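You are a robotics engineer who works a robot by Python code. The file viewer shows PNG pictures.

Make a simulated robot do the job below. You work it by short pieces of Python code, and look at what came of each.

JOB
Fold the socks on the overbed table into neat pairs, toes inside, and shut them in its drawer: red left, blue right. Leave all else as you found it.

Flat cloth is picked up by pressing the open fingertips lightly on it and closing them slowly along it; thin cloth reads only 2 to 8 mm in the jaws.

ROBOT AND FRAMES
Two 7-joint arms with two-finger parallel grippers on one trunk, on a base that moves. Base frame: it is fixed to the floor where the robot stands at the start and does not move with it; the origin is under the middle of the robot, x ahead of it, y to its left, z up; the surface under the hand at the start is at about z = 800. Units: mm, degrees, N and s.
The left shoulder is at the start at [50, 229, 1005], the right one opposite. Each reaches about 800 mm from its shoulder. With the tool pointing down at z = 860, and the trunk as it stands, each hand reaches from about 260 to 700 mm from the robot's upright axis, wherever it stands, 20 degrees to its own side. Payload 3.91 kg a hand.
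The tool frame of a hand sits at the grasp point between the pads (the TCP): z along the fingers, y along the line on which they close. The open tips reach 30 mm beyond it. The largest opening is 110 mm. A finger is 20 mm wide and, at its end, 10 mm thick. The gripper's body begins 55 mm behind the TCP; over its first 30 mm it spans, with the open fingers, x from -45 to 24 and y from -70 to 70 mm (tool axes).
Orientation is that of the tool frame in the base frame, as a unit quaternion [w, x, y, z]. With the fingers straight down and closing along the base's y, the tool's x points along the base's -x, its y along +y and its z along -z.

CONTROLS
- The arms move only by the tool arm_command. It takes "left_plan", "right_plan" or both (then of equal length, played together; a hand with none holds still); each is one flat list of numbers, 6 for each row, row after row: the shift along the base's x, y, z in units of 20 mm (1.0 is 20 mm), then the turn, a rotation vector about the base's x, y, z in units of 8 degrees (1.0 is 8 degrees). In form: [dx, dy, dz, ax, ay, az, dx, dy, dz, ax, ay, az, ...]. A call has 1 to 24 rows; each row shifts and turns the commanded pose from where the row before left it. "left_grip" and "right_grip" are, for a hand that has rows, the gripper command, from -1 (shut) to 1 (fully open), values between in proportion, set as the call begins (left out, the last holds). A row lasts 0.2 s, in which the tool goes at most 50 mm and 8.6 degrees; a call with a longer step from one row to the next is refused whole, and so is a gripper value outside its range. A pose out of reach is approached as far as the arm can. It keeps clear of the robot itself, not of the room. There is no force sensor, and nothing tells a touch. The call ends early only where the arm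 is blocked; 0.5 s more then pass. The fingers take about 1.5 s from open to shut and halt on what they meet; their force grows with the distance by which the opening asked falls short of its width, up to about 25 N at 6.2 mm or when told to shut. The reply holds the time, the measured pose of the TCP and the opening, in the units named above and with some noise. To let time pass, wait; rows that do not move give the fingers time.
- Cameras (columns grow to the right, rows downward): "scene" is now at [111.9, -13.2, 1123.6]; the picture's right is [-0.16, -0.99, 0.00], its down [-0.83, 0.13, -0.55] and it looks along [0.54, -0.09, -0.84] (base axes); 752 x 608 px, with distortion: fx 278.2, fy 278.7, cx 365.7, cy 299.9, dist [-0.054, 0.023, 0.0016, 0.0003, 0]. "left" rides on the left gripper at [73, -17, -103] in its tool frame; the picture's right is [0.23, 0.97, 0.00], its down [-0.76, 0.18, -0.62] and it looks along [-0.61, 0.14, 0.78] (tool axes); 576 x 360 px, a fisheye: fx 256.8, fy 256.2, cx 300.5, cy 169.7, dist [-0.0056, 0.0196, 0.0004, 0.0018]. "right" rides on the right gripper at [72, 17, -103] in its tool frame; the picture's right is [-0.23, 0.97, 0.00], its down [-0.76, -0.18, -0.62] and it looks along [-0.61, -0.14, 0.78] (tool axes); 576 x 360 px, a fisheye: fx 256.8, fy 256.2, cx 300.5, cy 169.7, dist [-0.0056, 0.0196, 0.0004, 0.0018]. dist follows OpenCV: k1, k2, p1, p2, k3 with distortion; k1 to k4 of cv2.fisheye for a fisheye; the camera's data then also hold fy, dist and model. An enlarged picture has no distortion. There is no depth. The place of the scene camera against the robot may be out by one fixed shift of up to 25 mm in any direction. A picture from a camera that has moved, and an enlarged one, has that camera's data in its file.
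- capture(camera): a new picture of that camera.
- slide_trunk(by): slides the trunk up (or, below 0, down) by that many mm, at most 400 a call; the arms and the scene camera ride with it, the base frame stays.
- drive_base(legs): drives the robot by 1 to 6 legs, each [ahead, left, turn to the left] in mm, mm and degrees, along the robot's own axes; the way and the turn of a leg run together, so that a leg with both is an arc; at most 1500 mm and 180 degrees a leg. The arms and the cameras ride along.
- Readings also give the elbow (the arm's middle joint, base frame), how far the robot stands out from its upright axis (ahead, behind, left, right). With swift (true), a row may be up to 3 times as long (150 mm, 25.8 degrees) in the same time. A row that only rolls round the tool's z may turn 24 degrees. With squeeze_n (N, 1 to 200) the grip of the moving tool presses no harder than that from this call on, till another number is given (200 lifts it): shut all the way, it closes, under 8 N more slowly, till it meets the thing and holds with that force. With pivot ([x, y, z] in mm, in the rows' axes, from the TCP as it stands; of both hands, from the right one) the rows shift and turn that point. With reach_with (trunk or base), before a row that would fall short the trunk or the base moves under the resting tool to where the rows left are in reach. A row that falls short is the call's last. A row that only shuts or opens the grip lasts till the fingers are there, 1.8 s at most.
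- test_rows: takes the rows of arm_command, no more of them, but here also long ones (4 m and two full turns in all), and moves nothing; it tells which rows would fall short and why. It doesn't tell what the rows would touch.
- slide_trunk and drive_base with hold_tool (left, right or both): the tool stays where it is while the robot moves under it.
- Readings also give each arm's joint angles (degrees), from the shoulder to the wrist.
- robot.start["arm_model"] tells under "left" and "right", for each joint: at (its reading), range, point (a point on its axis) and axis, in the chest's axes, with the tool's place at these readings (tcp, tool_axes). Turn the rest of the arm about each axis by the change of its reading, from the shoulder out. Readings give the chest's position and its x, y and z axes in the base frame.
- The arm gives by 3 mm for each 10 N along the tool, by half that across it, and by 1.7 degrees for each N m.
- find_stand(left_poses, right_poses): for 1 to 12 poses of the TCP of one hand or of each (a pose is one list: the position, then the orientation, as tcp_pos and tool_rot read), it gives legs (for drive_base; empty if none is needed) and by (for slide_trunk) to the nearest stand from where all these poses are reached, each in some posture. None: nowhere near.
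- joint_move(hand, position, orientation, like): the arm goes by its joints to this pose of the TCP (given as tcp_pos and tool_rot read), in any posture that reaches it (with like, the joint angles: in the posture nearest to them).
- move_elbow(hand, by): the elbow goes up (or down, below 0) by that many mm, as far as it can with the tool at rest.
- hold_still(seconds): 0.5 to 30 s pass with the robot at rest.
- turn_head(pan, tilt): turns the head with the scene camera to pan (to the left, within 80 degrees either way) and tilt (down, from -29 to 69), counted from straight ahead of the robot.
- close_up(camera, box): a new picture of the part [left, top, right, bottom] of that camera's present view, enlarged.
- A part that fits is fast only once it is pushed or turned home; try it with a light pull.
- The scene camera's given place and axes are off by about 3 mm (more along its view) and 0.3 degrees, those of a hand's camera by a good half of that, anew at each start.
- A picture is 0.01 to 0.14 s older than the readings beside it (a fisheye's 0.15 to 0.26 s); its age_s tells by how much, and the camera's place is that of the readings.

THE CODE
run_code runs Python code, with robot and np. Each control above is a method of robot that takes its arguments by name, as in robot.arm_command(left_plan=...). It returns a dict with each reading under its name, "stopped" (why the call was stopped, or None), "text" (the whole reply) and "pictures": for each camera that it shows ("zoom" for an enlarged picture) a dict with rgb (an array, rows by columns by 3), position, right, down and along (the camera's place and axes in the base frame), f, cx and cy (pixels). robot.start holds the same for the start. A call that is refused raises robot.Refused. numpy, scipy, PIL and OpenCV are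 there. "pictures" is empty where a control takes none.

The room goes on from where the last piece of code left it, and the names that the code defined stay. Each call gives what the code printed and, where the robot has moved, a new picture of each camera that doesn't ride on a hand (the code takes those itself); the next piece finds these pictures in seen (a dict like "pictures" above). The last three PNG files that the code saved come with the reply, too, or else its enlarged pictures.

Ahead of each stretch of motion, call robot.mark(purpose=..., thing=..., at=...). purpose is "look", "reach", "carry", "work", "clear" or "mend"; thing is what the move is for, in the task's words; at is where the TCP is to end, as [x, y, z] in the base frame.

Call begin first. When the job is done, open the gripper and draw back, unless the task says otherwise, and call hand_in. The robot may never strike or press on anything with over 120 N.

Request:
begin()

```text
The code runs in /workdir/runs/start0.
time_s: 0.0
left_tcp_pos: [483.6, 180.7, 916.9]
left_tool_rot: [0.0, -0.001, 1.0, 0.0]
left_grip_width: 110.0
left_joint angles: [97.2, 39.4, -81.5, 93.7, -83.5, 102.6, -124.5]
left_elbow: [302.2, 411.1, 1041.2]
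right_tcp_pos: [472.5, -221.6, 856.6]
right_tool_rot: [0.0, 0.0, 1.0, 0.0]
right_grip_width: 109.9
right_joint angles: [69.6, 41.5, -54.2, 99.3, -102.5, 113.5, -129.6]
right_elbow: [283.3, -420.2, 927.9]
trunk travel left (down, up): [-225.0, 278.0]
robot x, y, heading: [-2.3, 3.4, 0.0]
stands out: [529.0, 295.0, 477.0, 496.0]
chest position: [-0.2, -0.9, 1005.8]
chest axes: [[1.0, 0.0, 0.0], [0.0, 1.0, 0.0], [0.0, 0.0, 1.0]]
head pan, tilt: [-9.1, 56.9]
at 0 s; pictures: scene
```

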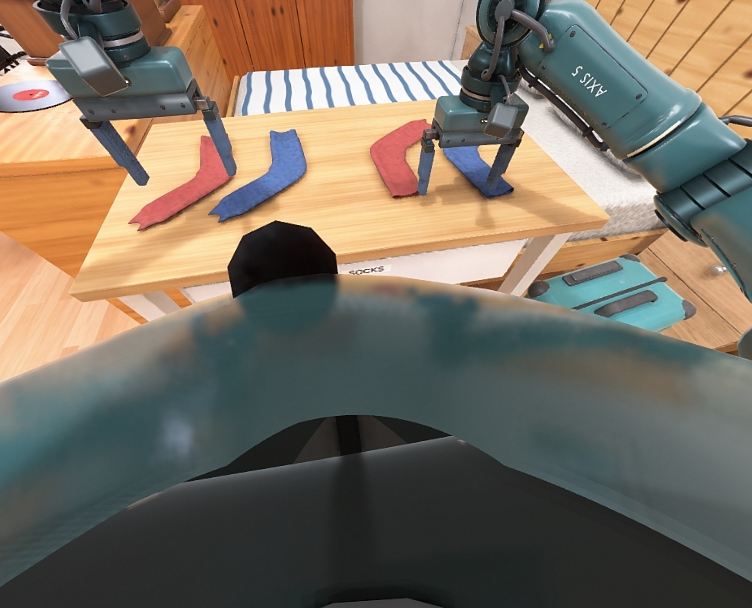

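```python
import numpy as np, cv2
from PIL import Image
print(robot.start.keys())
for k,v in robot.start.items():
    if k not in('pictures','text'): print(k,v)
s=robot.start['pictures']['scene']
print({k:v for k,v in s.items() if k!='rgb'})
r=robot.close_up(camera='scene',box=[100,100,330,260])
Image.fromarray(r['pictures']['zoom']['rgb']).save('z1.png')
print({k:v for k,v in r['pictures']['zoom'].items() if k!='rgb'}, r['pictures']['zoom']['rgb'].shape)
r2=robot.close_up(camera='scene',box=[340,80,570,240])
Image.fromarray(r2['pictures']['zoom']['rgb']).save('z2.png')
r3=robot.close_up(camera='scene',box=[150,200,600,350])
Image.fromarray(r3['pictures']['zoom']['rgb']).save('z3.png')
```

```text
dict_keys(['stopped', 'text', 'time_s', 'left_tcp_pos', 'left_tool_rot', 'left_grip_width', 'left_joint angles', 'left_elbow', 'right_tcp_pos', 'right_tool_rot', 'right_grip_width', 'right_joint angles', 'right_elbow', 'trunk travel left (down, up)', 'robot x, y, heading', 'stands out', 'chest position', 'chest axes', 'head pan, tilt', 'pictures', 'arm_model'])
stopped None
time_s 0.0
left_tcp_pos [483.6, 180.7, 916.9]
left_tool_rot [0.0, -0.001, 1.0, 0.0]
left_grip_width 110.0
left_joint angles [97.2, 39.4, -81.5, 93.7, -83.5, 102.6, -124.5]
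left_elbow [302.2, 411.1, 1041.2]
right_tcp_pos [472.5, -221.6, 856.6]
right_tool_rot [0.0, 0.0, 1.0, 0.0]
right_grip_width 109.9
right_joint angles [69.6, 41.5, -54.2, 99.3, -102.5, 113.5, -129.6]
right_elbow [283.3, -420.2, 927.9]
trunk travel left (down, up) [-225.0, 278.0]
robot x, y, heading [-2.3, 3.4, 0.0]
stands out [529.0, 295.0, 477.0, 496.0]
chest position [-0.2, -0.9, 1005.8]
chest axes [[1.0, 0.0, 0.0], [0.0, 1.0, 0.0], [0.0, 0.0, 1.0]]
head pan, tilt [-9.1, 56.9]
arm_model {'left': {'at': [97.16, 39.44, -81.48, 93.7, -83.49, 102.61, -124.53], 'range': [[-66.0, 170.0], [-23.0, 147.0], [-147.0, 147.0], [2.0, 144.0], [-164.0, 164.0], [-115.0, 115.0], [-172.0, 172.0]], 'point': [[50.0, 164.6, 0.0], [50.0, 229.0, 0.0], [121.3, 288.1, 9.0], [299.6, 410.7, 34.3], [368.9, 345.3, 57.5], [482.0, 181.5, 102.1], [482.0, 181.4, 47.1]], 'axis': [[0.0, -1.0, 0.0], [-0.1246, 0.0, 0.9922], [-0.7662, -0.6353, -0.0962], [0.2166, -0.1144, -0.9695], [-0.5543, 0.8031, -0.2186], [0.823, 0.568, -0.0001], [0.0, 0.0003, 1.0]], 'slides': [False, False, False, False, False, False, False], 'tcp': [482.0, 181.4, -87.9], 'tool_axes': [[-1.0, -0.0015, 0.0], [-0.0015, 1.0, -0.0003], [0.0, -0.0003, -1.0]]}, 'right': {'at': [69.63, 41.52, -54.19, 99.32, -102.51, 113.5, -129.61], 'range': [[-66.0, 170.0], [-23.0, 147.0], [-147.0, 147.0], [2.0, 144.0], [-164.0, 164.0], [-115.0, 115.0], [-172.0, 172.0]], 'point': [[50.0, -164.6, 0.0], [50.0, -229.0, 0.0], [115.3, -290.7, -24.2], [281.7, -422.4, -73.6], [354.0, -365.7, -39.2], [473.3, -221.6, 42.1], [473.3, -221.5, -12.9]], 'axis': [[0.0, -1.0, 0.0], [-0.3481, 0.0, -0.9375], [0.7019, -0.6629, -0.2606], [-0.0814, -0.438, 0.8953], [0.5847, 0.7065, 0.3988], [-0.7704, 0.6376, 0.0], [0.0, 0.0, -1.0]], 'slides': [False, False, False, False, False, False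, False], 'tcp': [473.3, -221.5, -147.9], 'tool_axes': [[-1.0, 0.0001, 0.0], [0.0001, 1.0, 0.0], [0.0, 0.0, -1.0]]}}
{'position': array([ 111.9,  -13.2, 1123.6]), 'right': array([-0.158 , -0.9874,  0.    ]), 'down': array([-0.8274,  0.1324, -0.5458]), 'along': array([ 0.5389, -0.0862, -0.8379]), 'f': 278.2, 'cx': 365.7, 'cy': 299.9, 'fy': 278.7, 'dist': array([-0.054 ,  0.023 ,  0.0016,  0.0003,  0.    ]), 'model': 'radial', 'age_s': 0.019}
{'position': array([ 111.9,  -13.2, 1123.6]), 'right': array([-0.158 , -0.9874,  0.    ]), 'down': array([-0.8274,  0.1324, -0.5458]), 'along': array([ 0.5389, -0.0862, -0.8379]), 'f': 874.4, 'cx': 864.4, 'cy': 690.2, 'age_s': 0.019} (605, 752, 3)
at 0 s; pictures: z1.png, z2.png, z3.png
```

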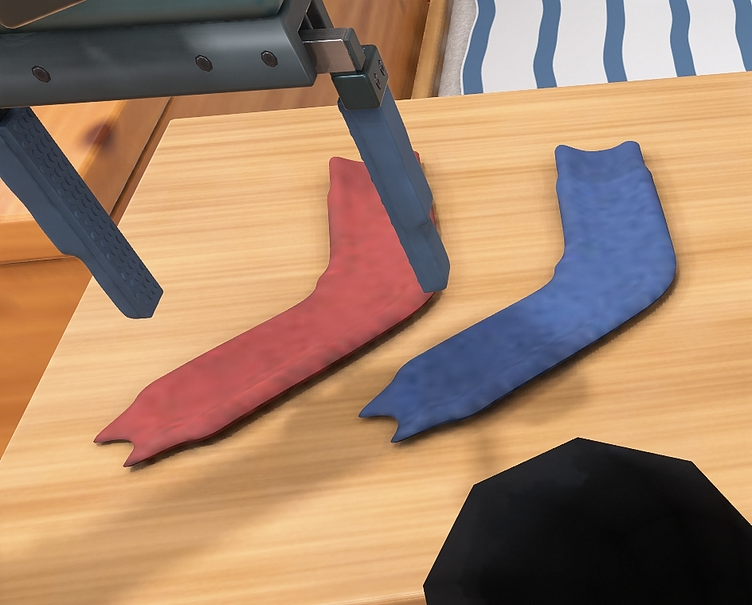

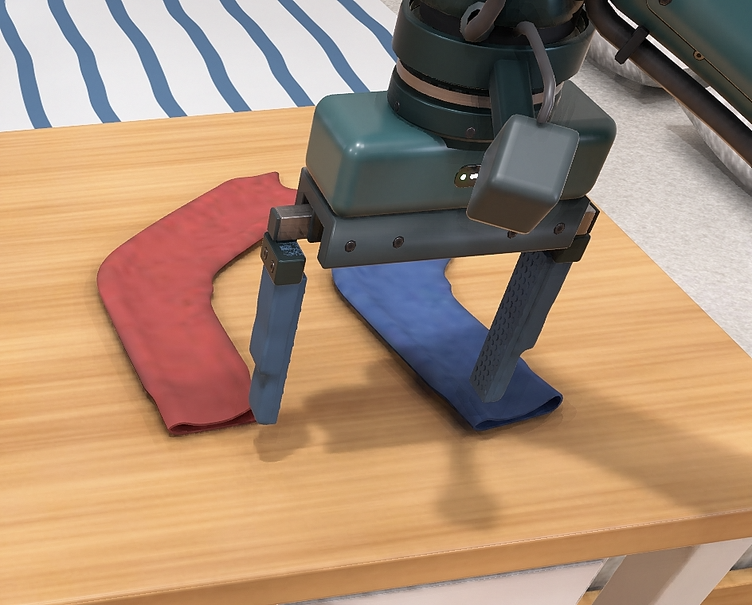

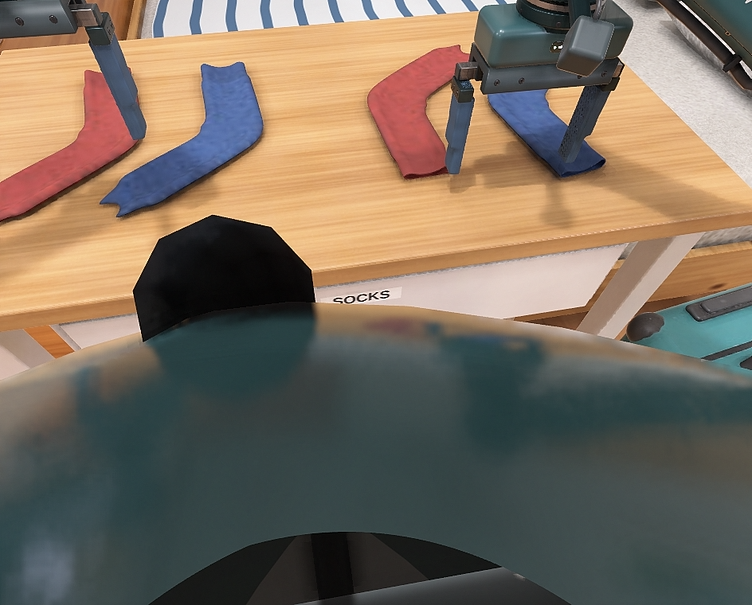

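```python
cl=robot.capture(camera='left'); cr=robot.capture(camera='right')
for n,c in (('left',cl),('right',cr)):
    p=c['pictures'][n]
    Image.fromarray(p['rgb']).resize((1152,720),Image.LANCZOS).save(n+'0.png')
    print({k:v for k,v in p.items() if k!='rgb'})
```

```text
{'position': array([ 408.4,  165.2, 1022.9]), 'right': array([-2.293e-01,  9.734e-01, -5.000e-04]), 'down': array([0.7611, 0.1795, 0.6233]), 'along': array([ 0.6067,  0.1426, -0.782 ]), 'f': 256.8, 'cx': 300.5, 'cy': 169.7, 'fy': 256.2, 'dist': array([-0.0056,  0.0196,  0.0004,  0.0018]), 'model': 'fisheye', 'age_s': 0.199}
{'position': array([ 400.9, -205.5,  961. ]), 'right': array([ 2.275e-01,  9.737e-01, -7.000e-04]), 'down': array([ 0.7614, -0.1775,  0.6236]), 'along': array([ 0.6071, -0.1423, -0.7818]), 'f': 256.8, 'cx': 300.5, 'cy': 169.7, 'fy': 256.2, 'dist': array([-0.0056,  0.0196,  0.0004,  0.0018]), 'model': 'fisheye', 'age_s': 0.254}
at 0 s; pictures: left0.png, right0.png
```

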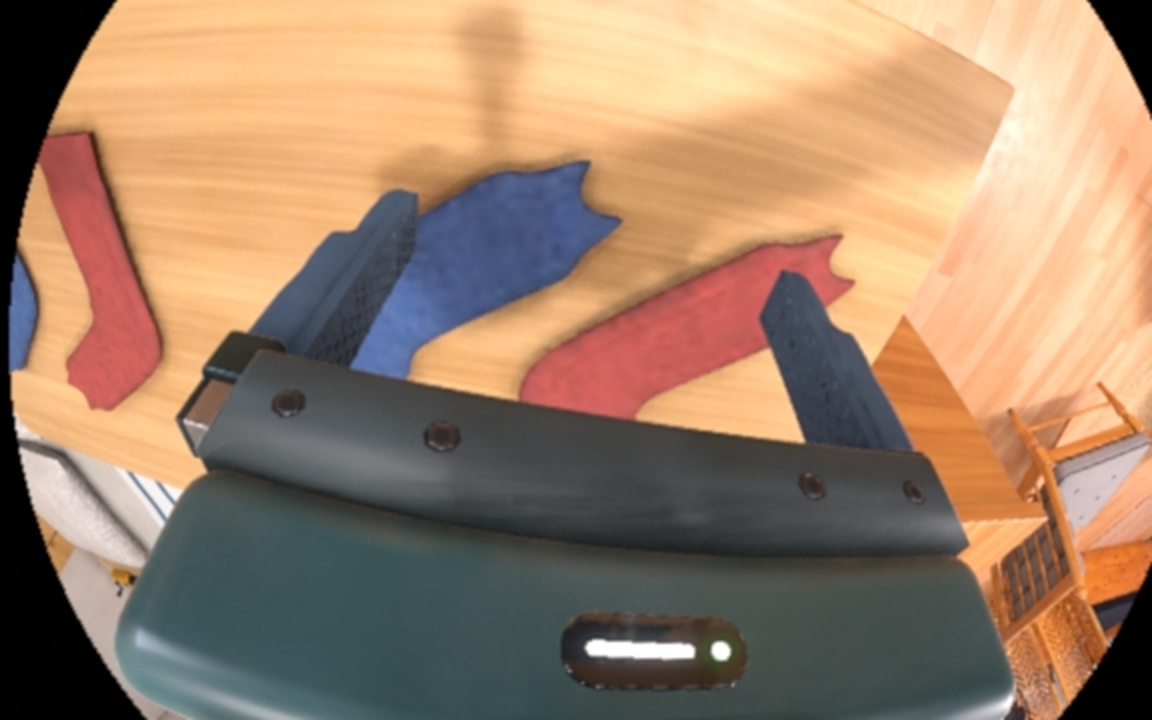

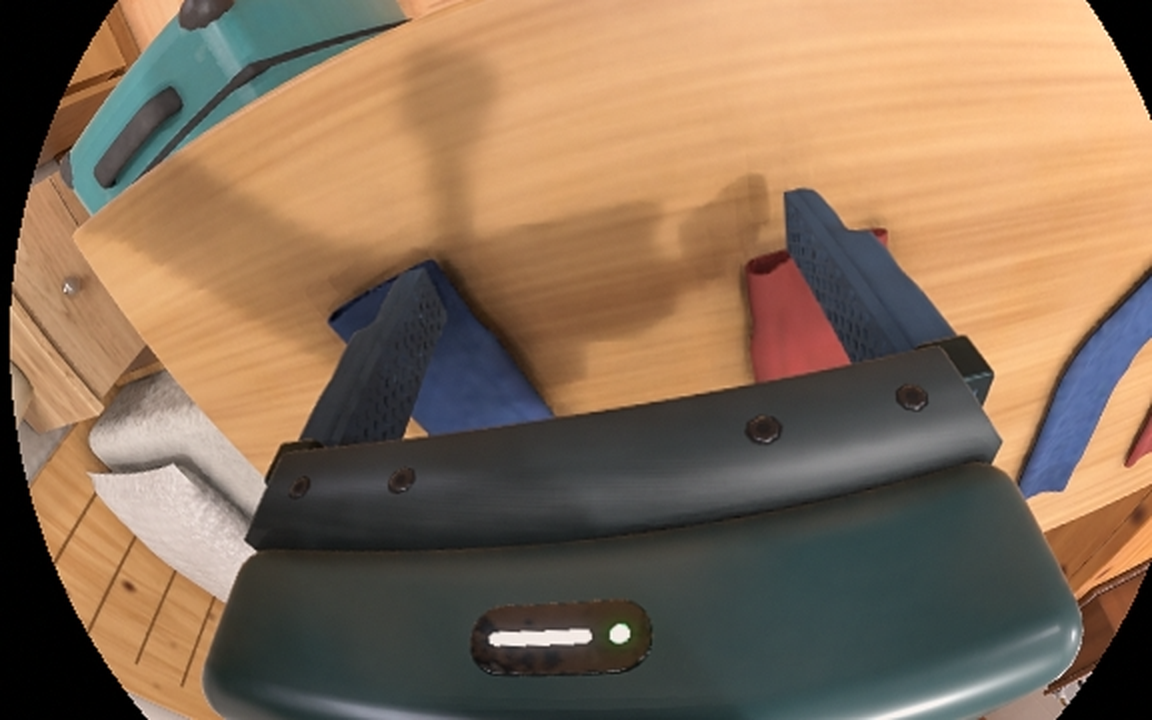

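```python
def proj(p,P):
    P=np.asarray(P,float); d=P-p['position']
    x=d@p['right']; y=d@p['down']; z=d@p['along']
    fy=p.get('fy',p['f'])
    m=p.get('model')
    if m=='fisheye':
        r=np.hypot(x,y); th=np.arctan2(r,z); k=p['dist']
        td=th*(1+k[0]*th**2+k[1]*th**4+k[2]*th**6+k[3]*th**8)
        s=td/np.maximum(r,1e-9); u=x*s; v=y*s
    else:
        z=np.where(z>1e-3,z,np.nan)
        u=x/z; v=y/z
        if m=='radial':
            k1,k2,p1,p2,k3=p['dist']; r2=u*u+v*v; c=1+k1*r2+k2*r2**2+k3*r2**3
            u,v=u*c+2*p1*u*v+p2*(r2+2*u*u), v*c+p1*(r2+2*v*v)+2*p2*u*v
    return np.stack([p['f']*u+p['cx'],fy*v+p['cy']],-1)
def ray(p,uv):
    fy=p.get('fy',p['f']); m=p.get('model')
    K=np.array([[p['f'],0,p['cx']],[0,fy,p['cy']],[0,0,1.]])
    a=np.array([[uv]],float)
    if m=='fisheye':
        u=(uv[0]-p['cx'])/p['f']; v=(uv[1]-p['cy'])/fy; td=np.hypot(u,v); k=p['dist']; th=td
        for i in range(20): th=td/(1+k[0]*th**2+k[1]*th**4+k[2]*th**6+k[3]*th**8)
        d=np.array([np.sin(th)*u/td,np.sin(th)*v/td,np.cos(th)])
    elif m=='radial':
        q=cv2.undistortPointsIter(a,K,np.array(p['dist']),None,None,(3,50,1e-9))[0,0]; d=np.array([q[0],q[1],1])
    else: d=np.array([(uv[0]-p['cx'])/p['f'],(uv[1]-p['cy'])/fy,1])
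    D=d[0]*p['right']+d[1]*p['down']+d[2]*p['along']
    return D/np.linalg.norm(D)
def onz(p,uv,z):
    D=ray(p,uv); return p['position']+D*(z-p['position'][2])/D[2]
def tri(obs):
    A=np.zeros((3,3)); b=np.zeros(3)
    for p,uv in obs:
        D=ray(p,uv); M=np.eye(3)-np.outer(D,D); A+=M; b+=M@p['position']
    X=np.linalg.solve(A,b)
    return X,[np.linalg.norm(np.cross(X-p['position'],ray(p,uv))).round(1) for p,uv in obs]
def ortho(p,z,xr=(300,800),yr=(-480,480),s=1.5,grid=50):
    xs=np.arange(xr[1],xr[0],-1/s); ys=np.arange(yr[1],yr[0],-1/s)
    X,Y=np.meshgrid(xs,ys,indexing='ij'); P=np.stack([X,Y,np.full_like(X,z)],-1)
    uv=np.nan_to_num(proj(p,P),nan=-10).astype(np.float32)
    im=cv2.remap(p['rgb'],uv[...,0],uv[...,1],cv2.INTER_CUBIC)
    if grid:
        ov=im.copy()
        for x in range(int(np.ceil(xr[0]/grid)*grid),int(xr[1])+1,grid):
            r=int(round((xr[1]-x)*s)); cv2.line(ov,(0,r),(im.shape[1],r),(0,0,0),1); cv2.putText(im,str(x),(2,r-2),0,0.4,(0,0,0),1);cv2.putText(ov,str(x),(2,r-2),0,0.4,(0,0,0),1)
        for y in range(int(np.ceil(yr[0]/grid)*grid),int(yr[1])+1,grid):
            c=int(round((yr[1]-y)*s)); cv2.line(ov,(c,0),(c,im.shape[0]),(0,0,0),1); cv2.putText(im,str(y),(c+2,12),0,0.4,(0,0,0),1);cv2.putText(ov,str(y),(c+2,12),0,0.4,(0,0,0),1)
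        im=cv2.addWeighted(im,0.7,ov,0.3,0)
    return im
def save(im,n): Image.fromarray(im).save(n)
S0=robot.start['pictures']['scene']; L0=cl['pictures']['left']; R0=cr['pictures']['right']
save(ortho(S0,800),'o1.png'); save(ortho(L0,800),'o2.png'); save(ortho(R0,800),'o3.png')
```

```text
at 0 s; pictures: o1.png, o2.png, o3.png
```

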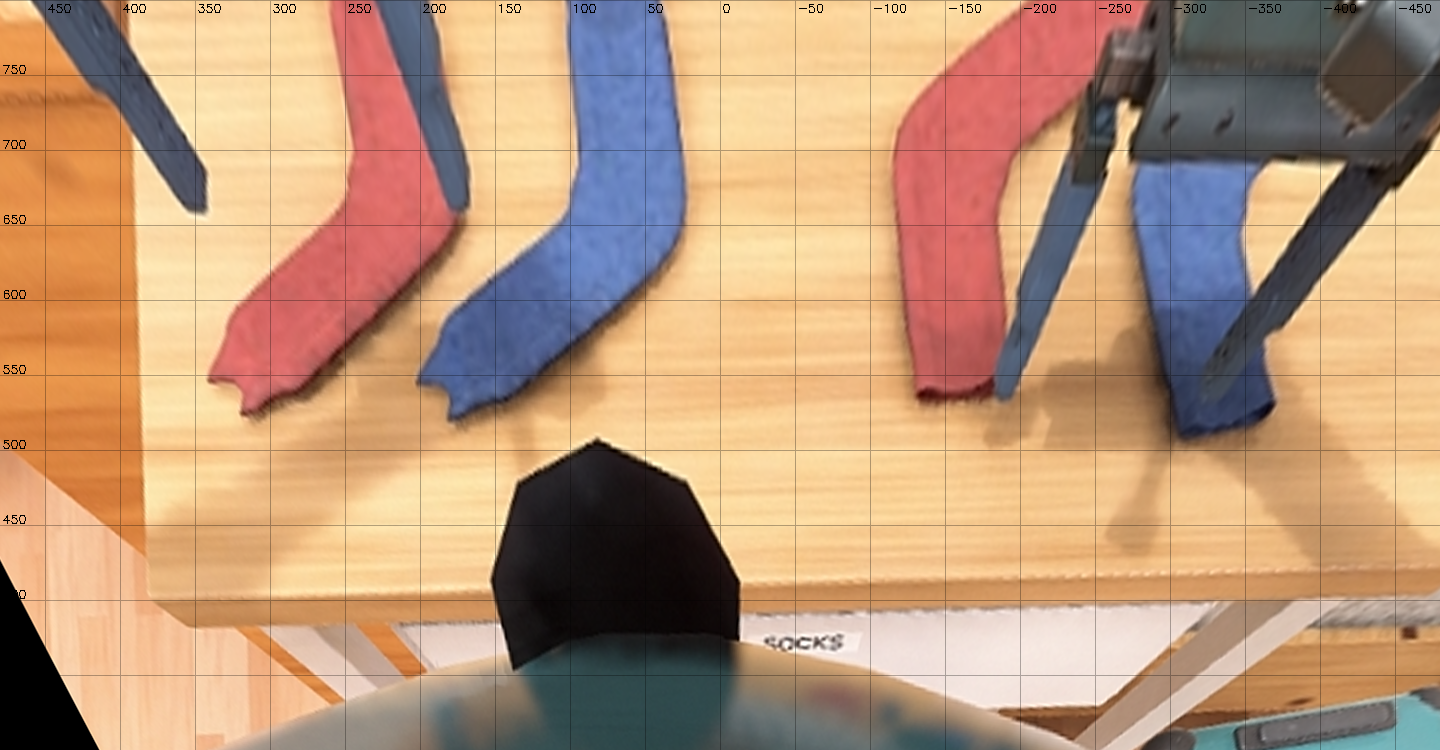

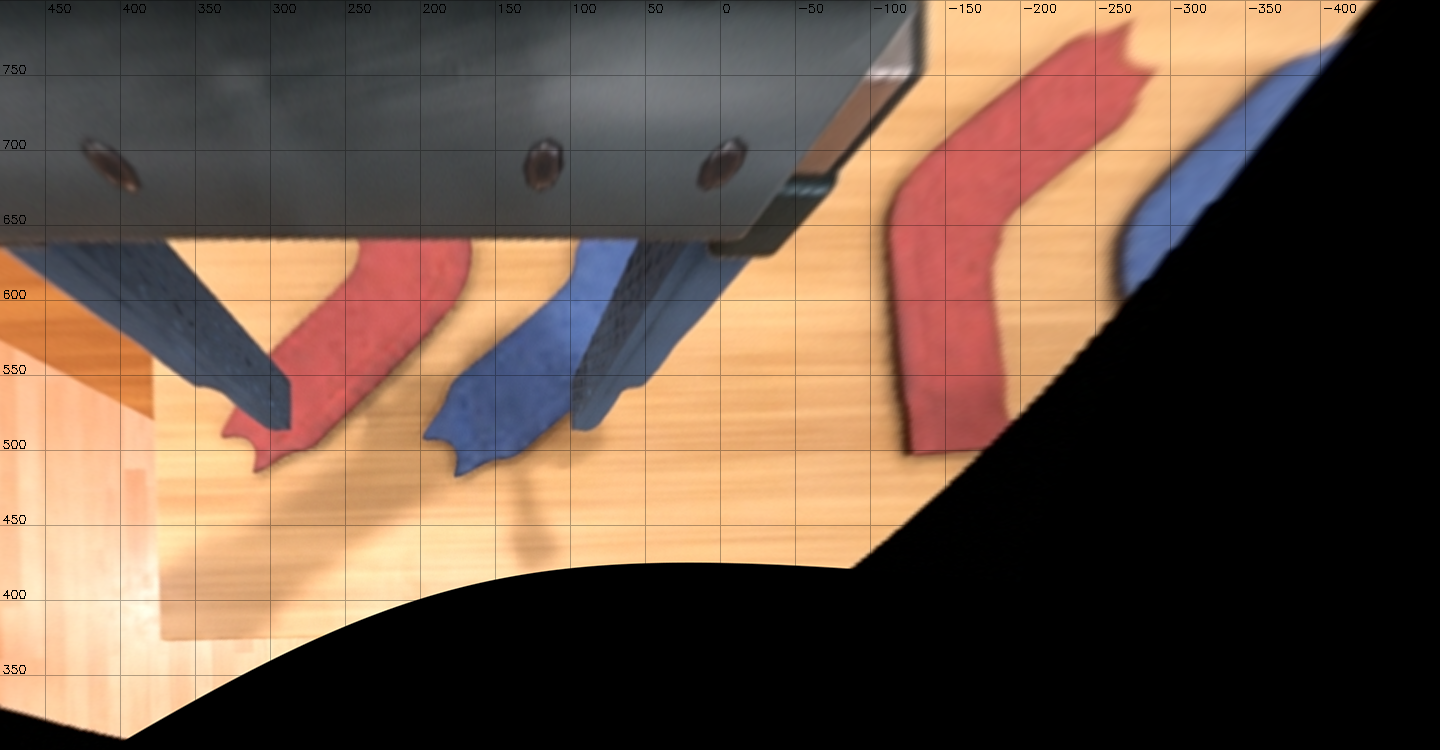

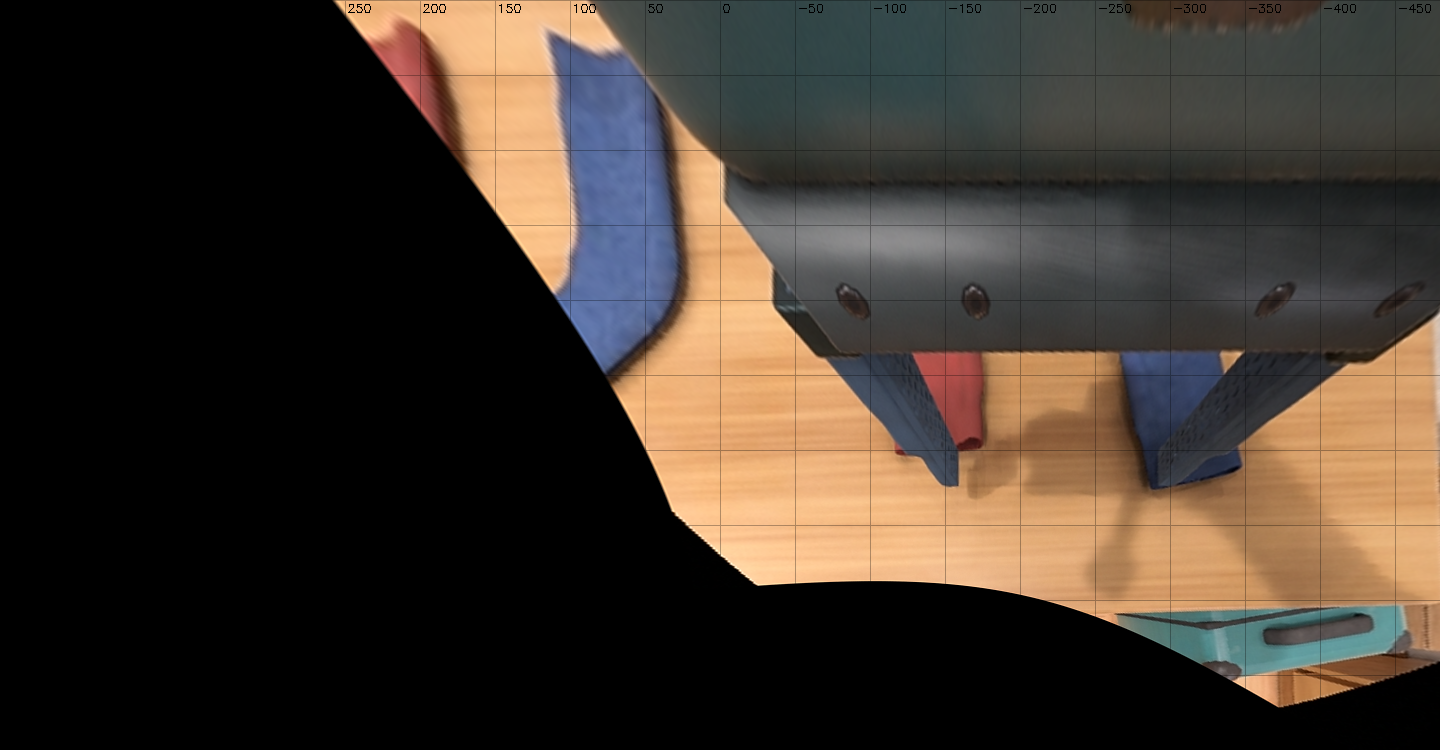

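```python
Z1=r['pictures']['zoom']; Z2=r2['pictures']['zoom']; Z3=r3['pictures']['zoom']
def h(u,v): return ((u+0.5)/2-0.5,(v+0.5)/2-0.5)
feats={
 'bA':[(Z1,(359,415)),(L0,h(622,219))],
 'bB':[(Z1,(391,442)),(L0,h(590,162))],
 'rA':[(Z1,(94,443)),(L0,h(855,283))],
 'rB':[(Z1,(124,466)),(L0,h(843,236))],
 'cL':[(S0,(69,291)),(L0,h(1014,91))],
 'cR':[(S0,(610,216)),(R0,h(74,236))],
 'rc':[(Z2,(167,430)),(R0,h(887,231)),(L0,h(92,133))],
 'bc1':[(Z2,(476,428)),(R0,h(433,261))],
 'bc2':[(Z2,(563,398)),(R0,h(328,321))],
 'bcuff':[(Z1,(558,146)),(R0,h(1026,497))],
 'rtoe':[(Z2,(277,172)),(L0,h(108,409))],
}
for k,o in feats.items(): print(k,tri(o))
from scipy.optimize import least_squares
def shifted(p,s):
    q=dict(p); q['position']=p['position']+s; return q
def isscene(p): return p.get('model')!='fisheye'
names=[k for k in feats if k not in('bcuff','rtoe')]
def res(x):
    s=x[:3]; z=x[3]; out=[]
    for i,k in enumerate(names):
        P=np.array([x[4+2*i],x[5+2*i],z+(0 if k in('cL','cR') else 5)])
        for p,uv in feats[k]:
            q=shifted(p,s) if isscene(p) else p
            out+=list((proj(q,P)-uv)/p['f']*300)
    return np.array(out)
x0=np.r_[0,0,0,800,np.concatenate([onz(*feats[k][1],800)[:2] for k in names])]
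o=least_squares(res,x0); print(o.x.round(1)); print(o.fun.round(1))
a=robot.close_up(camera='scene',box=[110,120,250,200]); ZA=a['pictures']['zoom']; save(ZA['rgb'],'z1.png')
a=robot.close_up(camera='scene',box=[400,130,530,210]); ZB=a['pictures']['zoom']; save(ZB['rgb'],'z2.png')
```

```text
bA (array([497.64311645, 187.18841896, 831.49510677]), [np.float64(7.7), np.float64(7.7)])
bB (array([477.01767571, 169.45886996, 829.52444004]), [np.float64(7.4), np.float64(7.4)])
rA (array([492.20315497, 300.74860988, 839.15354497]), [np.float64(2.5), np.float64(2.5)])
rB (array([472.38986247, 281.97175895, 839.78240178]), [np.float64(3.2), np.float64(3.2)])
cL (array([379.27578026, 346.35302599, 828.59384267]), [np.float64(0.0), np.float64(0.0)])
cR (array([ 400.60415094, -461.030295  ,  820.72622324]), [np.float64(8.6), np.float64(8.6)])
rc (array([ 497.80473613, -119.42996137,  813.14297842]), [np.float64(12.9), np.float64(6.5), np.float64(8.1)])
bc1 (array([ 453.76944571, -265.07447214,  845.51554939]), [np.float64(0.9), np.float64(0.9)])
bc2 (array([ 462.19813485, -309.10508713,  849.62919641]), [np.float64(4.4), np.float64(4.4)])
bcuff (array([819.26037446, 100.96162341, 790.62331355]), [np.float64(13.9), np.float64(13.9)])
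rtoe (array([ 803.51112105, -268.69424585,  797.63593507]), [np.float64(13.8), np.float64(13.8)])
[ -17.2    6.9  -12.7  799.   505.6  197.8  481.4  177.4  507.4  330.
  484.2  308.9  375.6  373.4  399.6 -482.2  496.3 -118.4  473.1 -285.3
  487.1 -343.7]
[-0.  -0.3  0.  -0.1  0.7 -0.3  0.4 -0.1 -0.2 -1.4  0.1 -0.6 -0.2 -0.2
 -0.1 -0.1 -0.2  1.1 -0.7  0.4 -0.6  0.4 -0.6  0.3  0.9  0.2  0.3 -0.
  0.3  0.2 -0.3 -0.5 -0.2 -0.1 -0.   0.9  0.   0.3]
at 0 s; pictures: z1.png, z2.png
```

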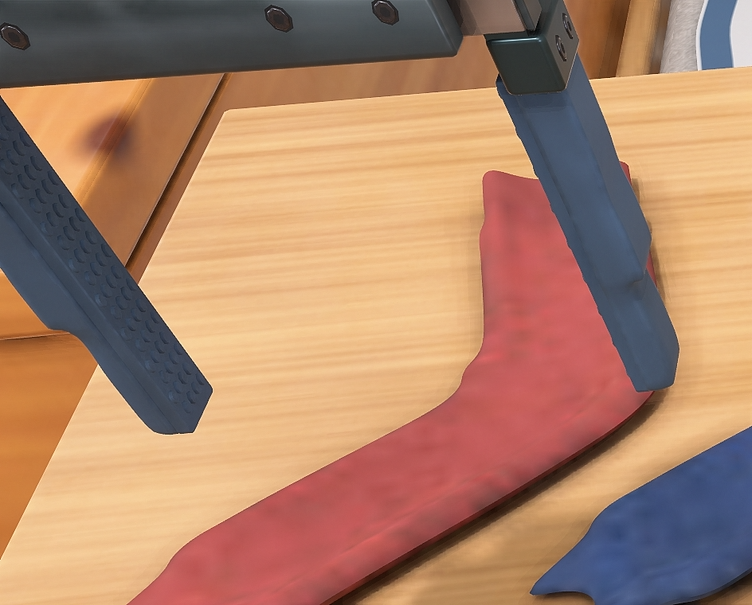

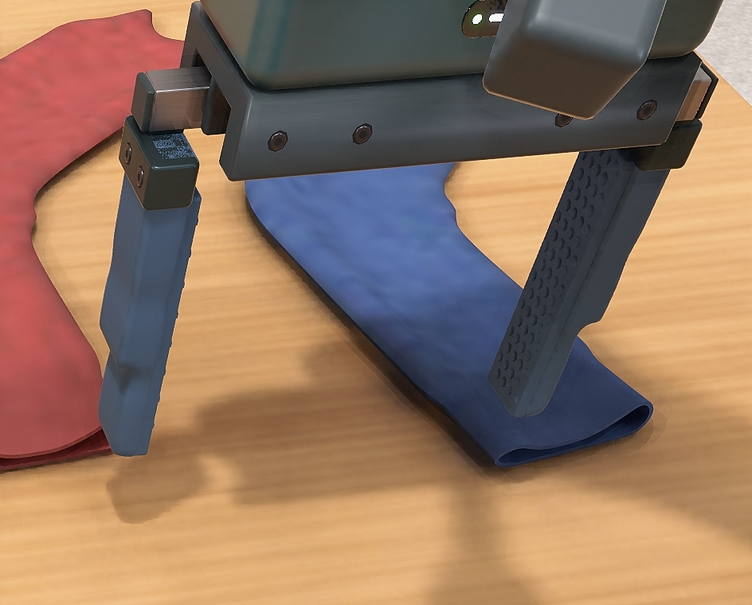

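```python
SH=o.x[:3].copy()
from scipy.spatial.transform import Rotation as Rot
def q2R(q): return Rot.from_quat([q[1],q[2],q[3],q[0]]).as_matrix()
def R2q(R):
    q=Rot.from_matrix(R).as_quat(); return [q[3],q[0],q[1],q[2]]
def drawtips(p,st,hand):
    im=p['rgb'].copy(); R=q2R(st[hand+'_tool_rot']); t=np.array(st[hand+'_tcp_pos']); w=st[hand+'_grip_width']/2
    for sg in(-1,1):
        pts=np.array([[x,sg*(w+y),30] for x,y in((-10,0),(10,0),(10,10),(-10,10))])
        uv=proj(p,t+pts@R.T); cv2.polylines(im,[uv.round().astype(np.int32)],True,(0,255,0),1)
    return im
save(drawtips(shifted(ZA,SH),robot.start,'left'),'z1.png'); save(drawtips(shifted(ZB,SH),robot.start,'right'),'z2.png')
a=robot.close_up(camera='scene',box=[40,60,640,320]); ZC=shifted(a['pictures']['zoom'],SH)
save(ortho(shifted(S0,SH),803,xr=(320,900),yr=(-520,420)),'o1.png')
```

```text
at 0 s; pictures: z1.png, z2.png, o1.png
```

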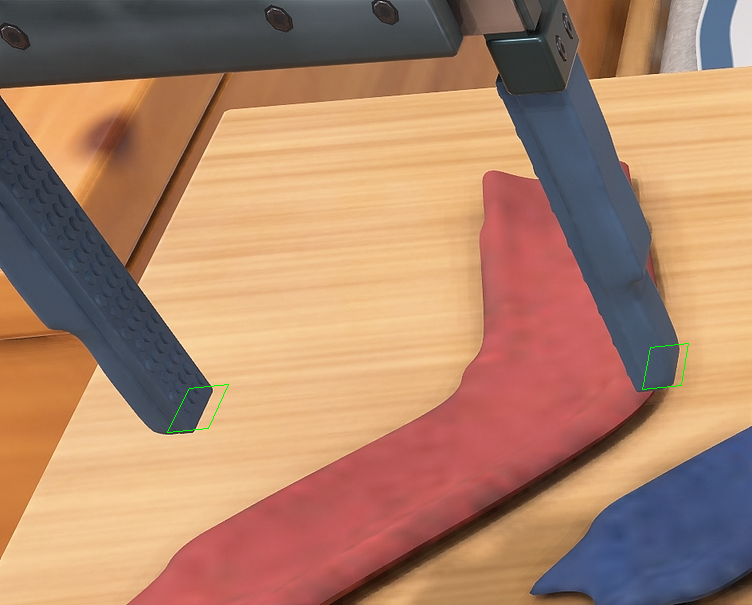

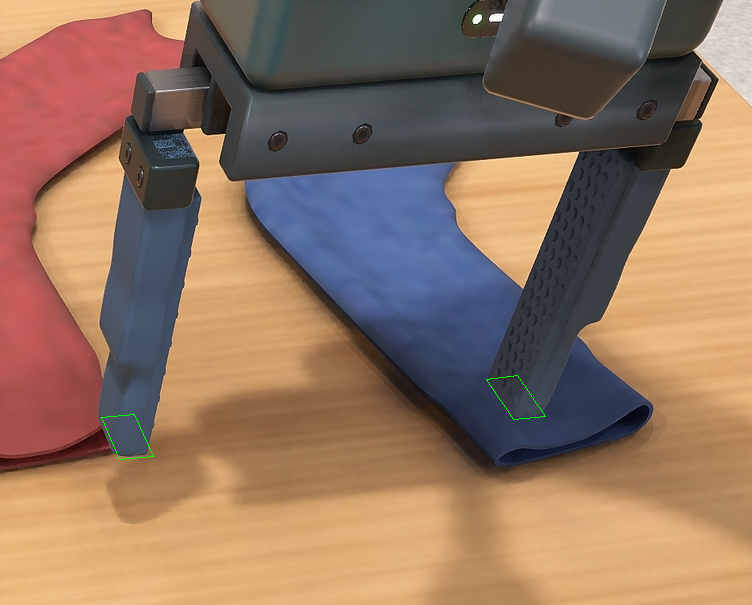

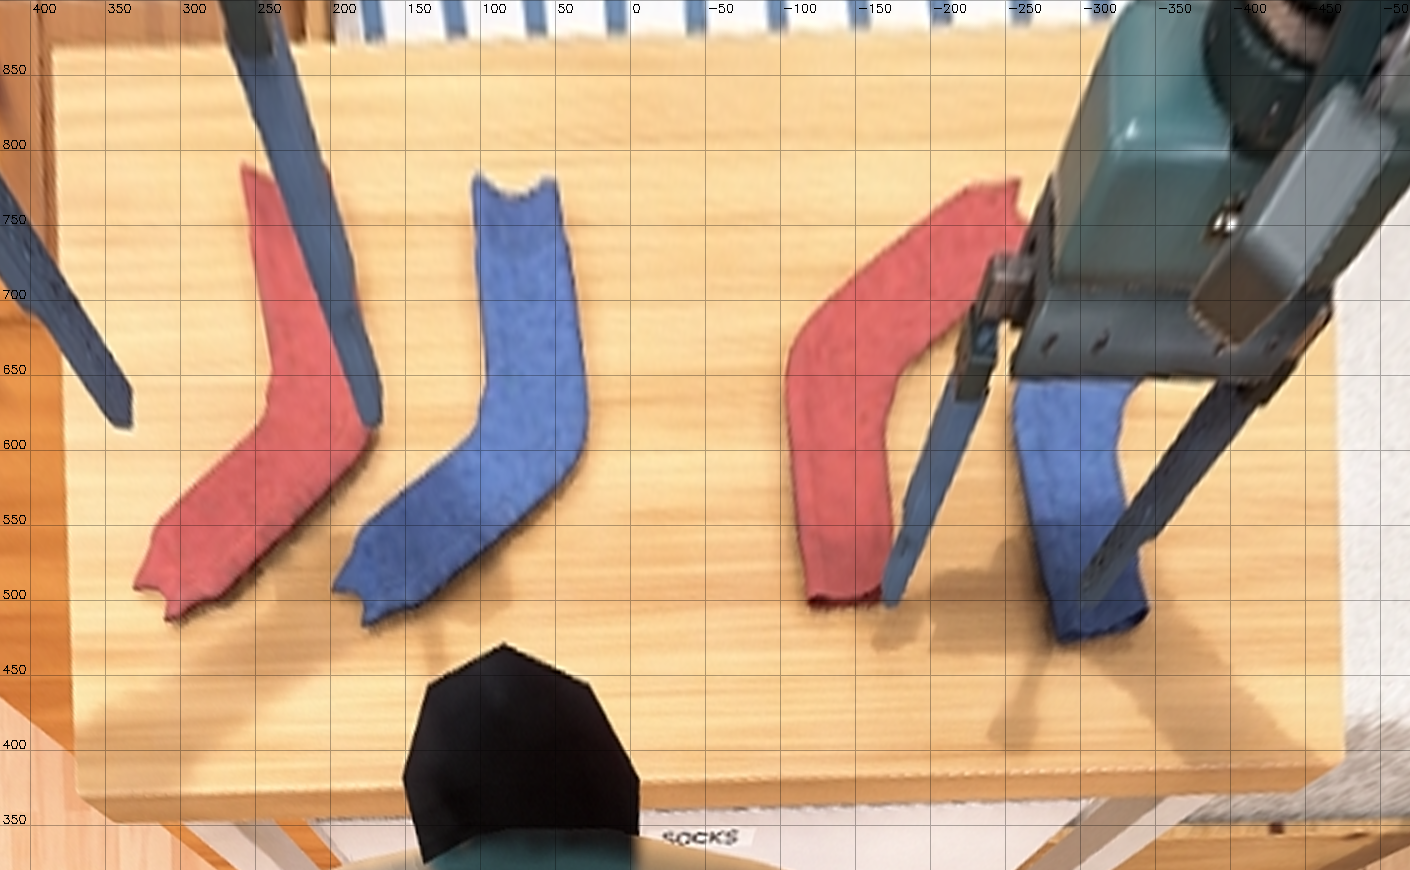

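```python
print(cl.keys()); print(cl['text'])
AM=robot.start['arm_model']
def fk(hand,q):
    m=AM[hand]; R=np.eye(3); t=np.zeros(3); pts=[]
    for i in range(7):
        a=np.array(m['axis'][i]); a=a/np.linalg.norm(a); p=np.array(m['point'][i])
        pts.append(R@p+t)
        Ri=Rot.from_rotvec(a*np.radians(q[i]-m['at'][i])).as_matrix()
        t=R@(p-Ri@p)+t; R=R@Ri
    return R@np.array(m['tcp'])+t, R@np.array(m['tool_axes']).T, pts
RD=np.array([[-1,0,0],[0,1,0],[0,0,-1.]])
def Rz(a): return Rot.from_euler('z',a,degrees=True).as_matrix()
def tool(yaw,tilt=0,tdir=0):
    # fingers down, turned by yaw; then leaned so that the fingers point toward heading tdir by tilt
    ax=np.array([np.sin(np.radians(tdir)),-np.cos(np.radians(tdir)),0])
    return Rot.from_rotvec(ax*np.radians(tilt)).as_matrix()@Rz(yaw)@RD
def ik(hand,P,R,chest,q0=None):
    m=AM[hand]; lo,hi=np.array(m['range']).T; q0=np.array(m['at'] if q0 is None else q0,float)
    def f(q):
        p,r,_=fk(hand,q)
        return np.r_[p+chest-P,Rot.from_matrix(r@R.T).as_rotvec()*300,(q-q0)[:6]*0.01]
    o=least_squares(f,np.clip(q0,lo+1.1,hi-1.1),bounds=(lo+1,hi-1))
    return o.x.round(0),np.linalg.norm(o.fun[:6]).round(1)
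for bx in (0,100,130):
    ch=np.array([bx,0,1005.]); print('bx',bx)
    for hand,P,yaw,j7 in (('right',(503,180,830),40,-140),('right',(503,180,830),-140,40),('right',(480,-315,1150),-115,0),('right',(745,-430,835),-135,0),('right',(745,-430,835),45,-160),
                       ('left',(505,-145,830),95,0),('left',(505,-145,830),-85,-160),('left',(500,315,1150),250,100),('left',(780,230,835),275,150),('left',(780,230,835),95,0)):
        q0=np.array(AM[hand]['at']); q0[6]=j7
        print(hand,P,yaw,*ik(hand,np.array(P),tool(yaw),ch,q0))
print(robot.find_stand(left_poses=[[780,230,835]+R2q(tool(95)),[505,-145,830]+R2q(tool(95))],right_poses=[[745,-430,835]+R2q(tool(-135)),[503,180,830]+R2q(tool(40))]))
```

```text
dict_keys(['stopped', 'text', 'taken', 'pictures'])
taken
bx 0
right (503, 180, 830) 40 [  92.  -22.  -90.   40.  -89.   89. -158.] 20.1
right (503, 180, 830) -140 [ 92. -22. -90.  40. -89.  89.  22.] 20.1
right (480, -315, 1150) -115 [ 142.   35. -120.   58.  -56.  114.  -45.] 0.0
right (745, -430, 835) -135 [  90.   20.  -72.    7. -108.   83.  -57.] 95.0
right (745, -430, 835) 45 [ 109.   36. -134.   69.  -90.   55. -171.] 216.4
left (505, -145, 830) 95 [ 91. -21. -88.  38. -90.  92. -26.] 0.0
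left (505, -145, 830) -85 [  97.   -8.  -97.   75.  -90.   81. -171.] 97.7
left (500, 315, 1150) 250 [ 140.   31. -121.   51.  -56.  114.   86.] 0.0
left (780, 230, 835) 275 [ 91.   4. -89.   8. -92.  81.  99.] 100.5
left (780, 230, 835) 95 [ 91.   4. -90.   8. -91.  81. -81.] 100.6
bx 100
right (503, 180, 830) 40 [  77.  -21.  -71.   63. -112.  105. -141.] 0.0
right (503, 180, 830) -140 [  77.  -21.  -71.   63. -112.  105.   39.] 0.0
right (480, -315, 1150) -115 [ 158.   47. -124.   85.  -50.  114.  -33.] 0.0
right (745, -430, 835) -135 [  90.   22.  -61.    8. -119.   92.  -60.] 14.3
right (745, -430, 835) 45 [ 115.   44. -134.   83.  -90.   61. -171.] 171.8
left (505, -145, 830) 95 [ 90. -11. -88.  72. -90.  92.  -2.] 0.0
left (505, -145, 830) -85 [  93.   -9.  -90.   81.  -90.   89. -171.] 34.6
left (500, 315, 1150) 250 [ 154.   45. -122.   80.  -51.  114.  100.] 0.0
left (780, 230, 835) 275 [ 92.   4. -89.   8. -91.  90.  99.] 16.0
left (780, 230, 835) 95 [ 92.   4. -89.   8. -90.  90. -81.] 16.1
bx 130
right (503, 180, 830) 40 [  76.  -20.  -72.   70. -111.  107. -135.] 0.0
right (503, 180, 830) -140 [  76.  -20.  -72.   70. -111.  107.   45.] 0.0
right (480, -315, 1150) -115 [ 164.   50. -128.   91.  -47.  114.  -30.] 0.0
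right (745, -430, 835) -135 [  84.   32.  -60.   30. -116.   99.  -51.] 0.0
right (745, -430, 835) 45 [ 117.   47. -134.   88.  -90.   63. -171.] 160.0
left (505, -145, 830) 95 [ 90. -10. -88.  79. -90.  92.   4.] 0.0
left (505, -145, 830) -85 [  91.   -9.  -89.   83.  -90.   91. -171.] 15.5
left (500, 315, 1150) 250 [ 160.   48. -125.   87.  -49.  114.  103.] 0.0
left (780, 230, 835) 275 [ 91.  15. -88.  29. -91.  92. 110.] 0.0
left (780, 230, 835) 95 [ 91.  14. -88.  29. -91.  92. -70.] 0.0
{'stopped': None, 'text': 'legs: [[225.0, 0.0, 0.0]]\nby: -100.0', 'legs': [[225.0, 0.0, 0.0]], 'by': -100.0, 'pictures': {}}
at 0 s; pictures: scene
```

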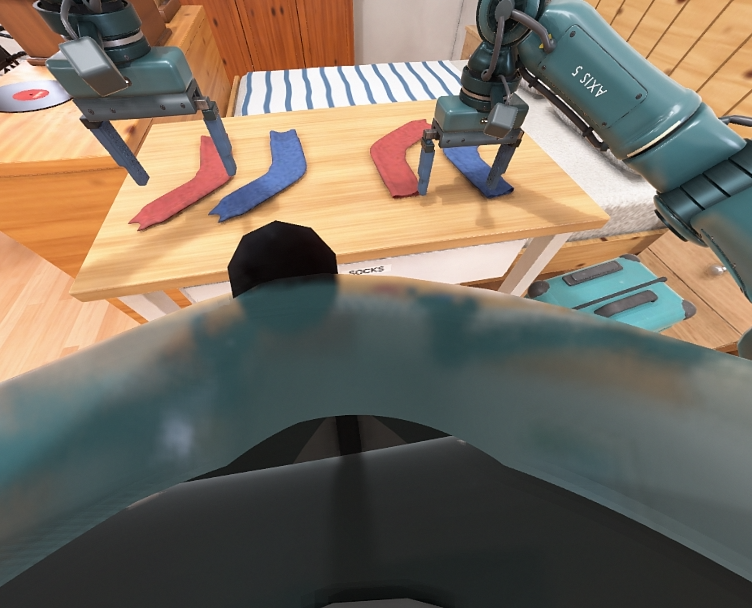

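```python
from scipy.spatial.transform import Slerp
from scipy.interpolate import PchipInterpolator
ST={'r':robot.start}
CMD={hd:[np.array(robot.start[hd+'_tcp_pos'],float),q2R(robot.start[hd+'_tool_rot'])] for hd in('left','right')}
def dense(start,wps):
    P=np.array([start[0]]+[w[0] for w in wps],float); Rs=[start[1]]+[w[1] for w in wps]
    seg=[max(np.linalg.norm(P[i+1]-P[i]),np.degrees(Rot.from_matrix(Rs[i+1]@Rs[i].T).magnitude())*2,1e-3) for i in range(len(wps))]
    u=np.r_[0,np.cumsum(seg)]; t=np.linspace(0,u[-1],600)
    return PchipInterpolator(u,P)(t), Slerp(u,Rot.from_matrix(np.array(Rs)))(t)
def plan(start,wps,v=40,w=8,n=None,ramp=2.0):
    p,r=dense(start,wps)
    c=np.maximum(np.linalg.norm(np.diff(p,axis=0),axis=1)/v,np.degrees((r[1:]*r[:-1].inv()).magnitude())/w)+1e-9
    c=np.r_[0,np.cumsum(c)]
    def prof(n):
        k=np.arange(n)+0.5; return np.minimum(1,np.minimum(k,n-k)/ramp+0.15)
    if n is None:
        n=1
        while prof(n).sum()<c[-1]: n+=1
    s=np.r_[0,np.cumsum(prof(n))]; s=s/s[-1]*c[-1]
    idx=np.interp(s,c,np.arange(len(c)))
    pp=np.stack([np.interp(idx,np.arange(len(c)),p[:,j]) for j in range(3)],1)
    rr=Slerp(np.arange(len(c)),r)(np.clip(idx,0,len(c)-1))
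    return np.c_[np.diff(pp,axis=0)/20,np.degrees((rr[1:]*rr[:-1].inv()).as_rotvec())/8]
def yawof(R): return np.degrees(np.arctan2(R[1,1],R[0,1]))-90
def show(r):
    ST['r']=r
    for hd in('left','right'):
        R=q2R(r[hd+'_tool_rot'])
        print(hd,r[hd+'_tcp_pos'],'err',(np.array(r[hd+'_tcp_pos'])-CMD[hd][0]).round(1),'rot err %.1f'%np.degrees(Rot.from_matrix(R@CMD[hd][1].T).magnitude()),'grip',r[hd+'_grip_width'],'q',np.round(r[hd+'_joint angles']).astype(int).tolist())
    print('t',r['time_s'],'stopped',r['stopped'],'base',r['robot x, y, heading'],'chest',r['chest position'])
def g(mm): return float(np.clip(mm/55-1,-1,1))
def both_rows(left,right,v,w,ramp=2.0):
    W={k:x for k,x in(('left',left),('right',right)) if x}
    n=max(len(plan(CMD[k],x,v,w,ramp=ramp)) for k,x in W.items())
    return W,{k:plan(CMD[k],x,v,w,n,ramp) for k,x in W.items()},n
def move(left=None,right=None,v=40,w=8,lg=None,rg=None,quiet=False,ramp=2.0,**kw):
    W,rows,n=both_rows(left,right,v,w,ramp)
    nc=int(np.ceil(n/24)); edges=np.linspace(0,n,nc+1).round().astype(int)
    for a,b in zip(edges[:-1],edges[1:]):
        args={k+'_plan':x[a:b].ravel().tolist() for k,x in rows.items()}
        if a==0:
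            if lg is not None: args['left_grip']=g(lg)
            if rg is not None: args['right_grip']=g(rg)
        r=robot.arm_command(**args,**kw)
        if r['stopped']: break
    for k,x in W.items():
        CMD[k]=[np.array(x[-1][0],float),x[-1][1]] if not r['stopped'] else [np.array(r[k+'_tcp_pos'],float),q2R(r[k+'_tool_rot'])]
    ST['r']=r
    if r['stopped']: print(r['text'])
    if not quiet: show(r)
    return r
def test(left=None,right=None):
    W={k:x for k,x in(('left',left),('right',right)) if x}
    rows={k:plan(CMD[k],x,n=24) for k,x in W.items()}
    print(robot.test_rows(**{k+'_plan':x.ravel().tolist() for k,x in rows.items()})['text'])
def grip(hand,mm,**kw):
    r=robot.arm_command(**{hand+'_plan':[0]*6,hand+'_grip':g(mm)},**kw); ST['r']=r
    print(hand,'grip',r[hand+'_grip_width'],r[hand+'_tcp_pos'],'t',r['time_s'],r['stopped']); return r
def sync():
    r=ST['r']
    for k in CMD: CMD[k]=[np.array(r[k+'_tcp_pos'],float),q2R(r[k+'_tool_rot'])]
def cap(n,f=None):
    p=robot.capture(camera=n)['pictures'][n]
    if n=='scene': p=shifted(p,SH)
    if f: Image.fromarray(p['rgb']).resize((p['rgb'].shape[1]*2,p['rgb'].shape[0]*2),Image.LANCZOS).save(f)
    return p
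def zoom(n,box,f=None):
    p=robot.close_up(camera=n,box=[int(b) for b in box])['pictures']['zoom']
    if n=='scene': p=shifted(p,SH)
    if f: save(p['rgb'],f)
    return p
print('dresser floor',onz(L0,h(905,318),0),onz(L0,h(1010,500),0))
wl=[((270,360,930),tool(0))]
test(left=wl)
robot.mark(purpose='clear',thing='blue sock (make room for the right hand)',at=[270,360,930])
r=move(left=wl)
L1=cap('left','l.png')
```

```text
dresser floor [ 931.96077965 1155.90207182    0.        ] [1.73720122e+03 2.59863508e+03 1.13686838e-13]
every row is in reach
left [267.7, 358.9, 931.0] err [-2.3 -1.1  1. ] rot err 0.2 grip 110.0 q [98, 93, -70, 133, -71, 110, -136]
right [472.4, -221.7, 856.6] err [-0.1 -0.1  0. ] rot err 0.0 grip 109.9 q [70, 42, -54, 99, -102, 114, -130]
t 2.2 stopped None base [-2.3, 3.4, 0.0] chest [-0.2, -0.9, 1005.8]
at 2 s; pictures: scene, l.png
```

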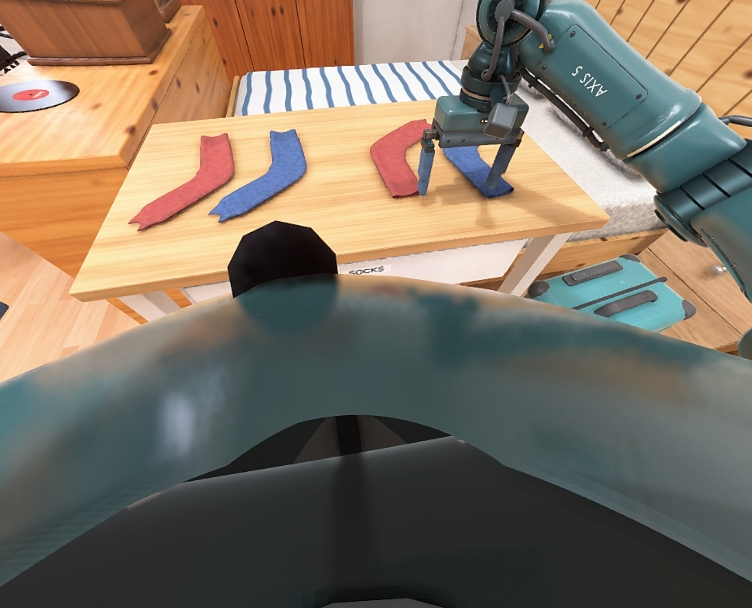

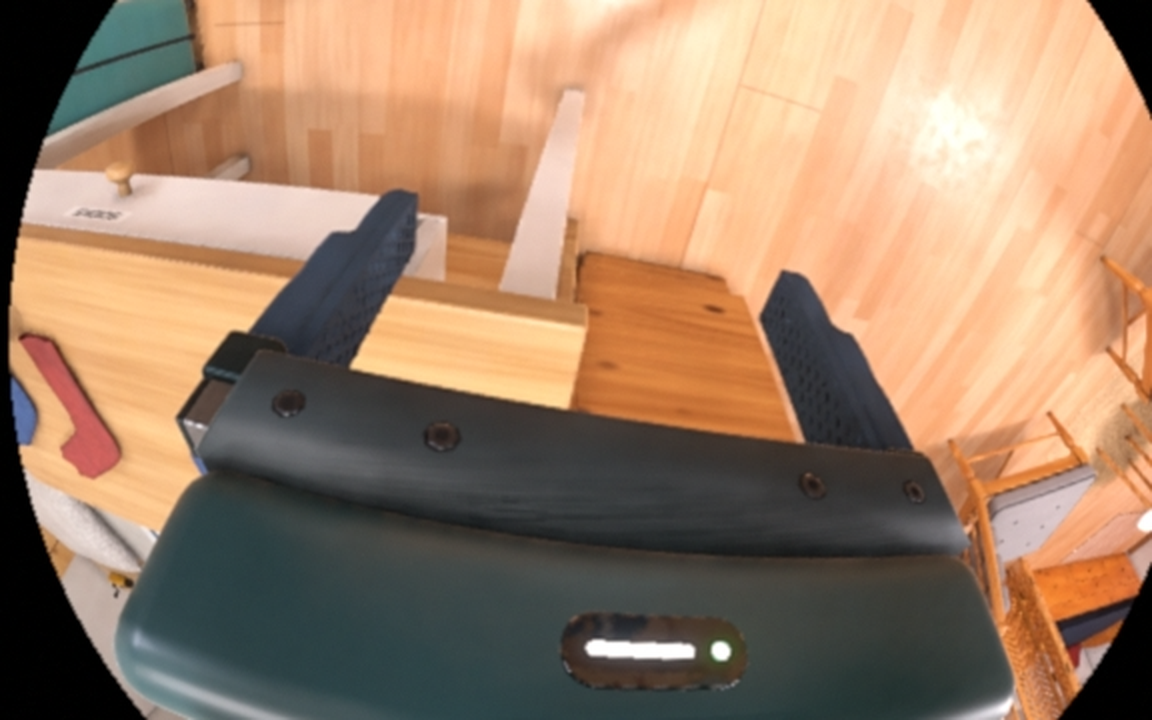

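```python
ZK=zoom('left',[10,50,150,140],'z1.png')
print('leg feet',onz(L1,h(572,92),0),onz(L1,h(238,68),0),onz(L1,h(245,162),0))
print('top edge of picture on floor',[onz(L1,(u,0),0).round() for u in(100,150,200,250,300)])
print('table corner',onz(L1,h(588,322),799))
S1=cap('scene')
print('label',tri([(L1,h(97,213)),(S1,(366,270))]))
ZL=zoom('scene',[115,115,320,240],'z2.png')
save(ortho(ZL,805,xr=(450,820),yr=(0,370),s=2.5,grid=25),'o1.png')
```

```text
leg feet [401.8539371  327.76076425   0.        ] [ 428.69702485 -438.07386219    0.        ] [ 661.7645779  -433.35913577    0.        ]
top edge of picture on floor [array([ 271., -547.,    0.]), array([ 275., -273.,    0.]), array([266., -45.,   0.]), array([244., 155.,   0.]), array([208., 340.,   0.])]
table corner [366.21466229 373.76718344 799.        ]
label (array([384.27987969, -53.24840027, 747.48344628]), [np.float64(2.5), np.float64(2.5)])
at 2 s; pictures: z1.png, z2.png, o1.png
```

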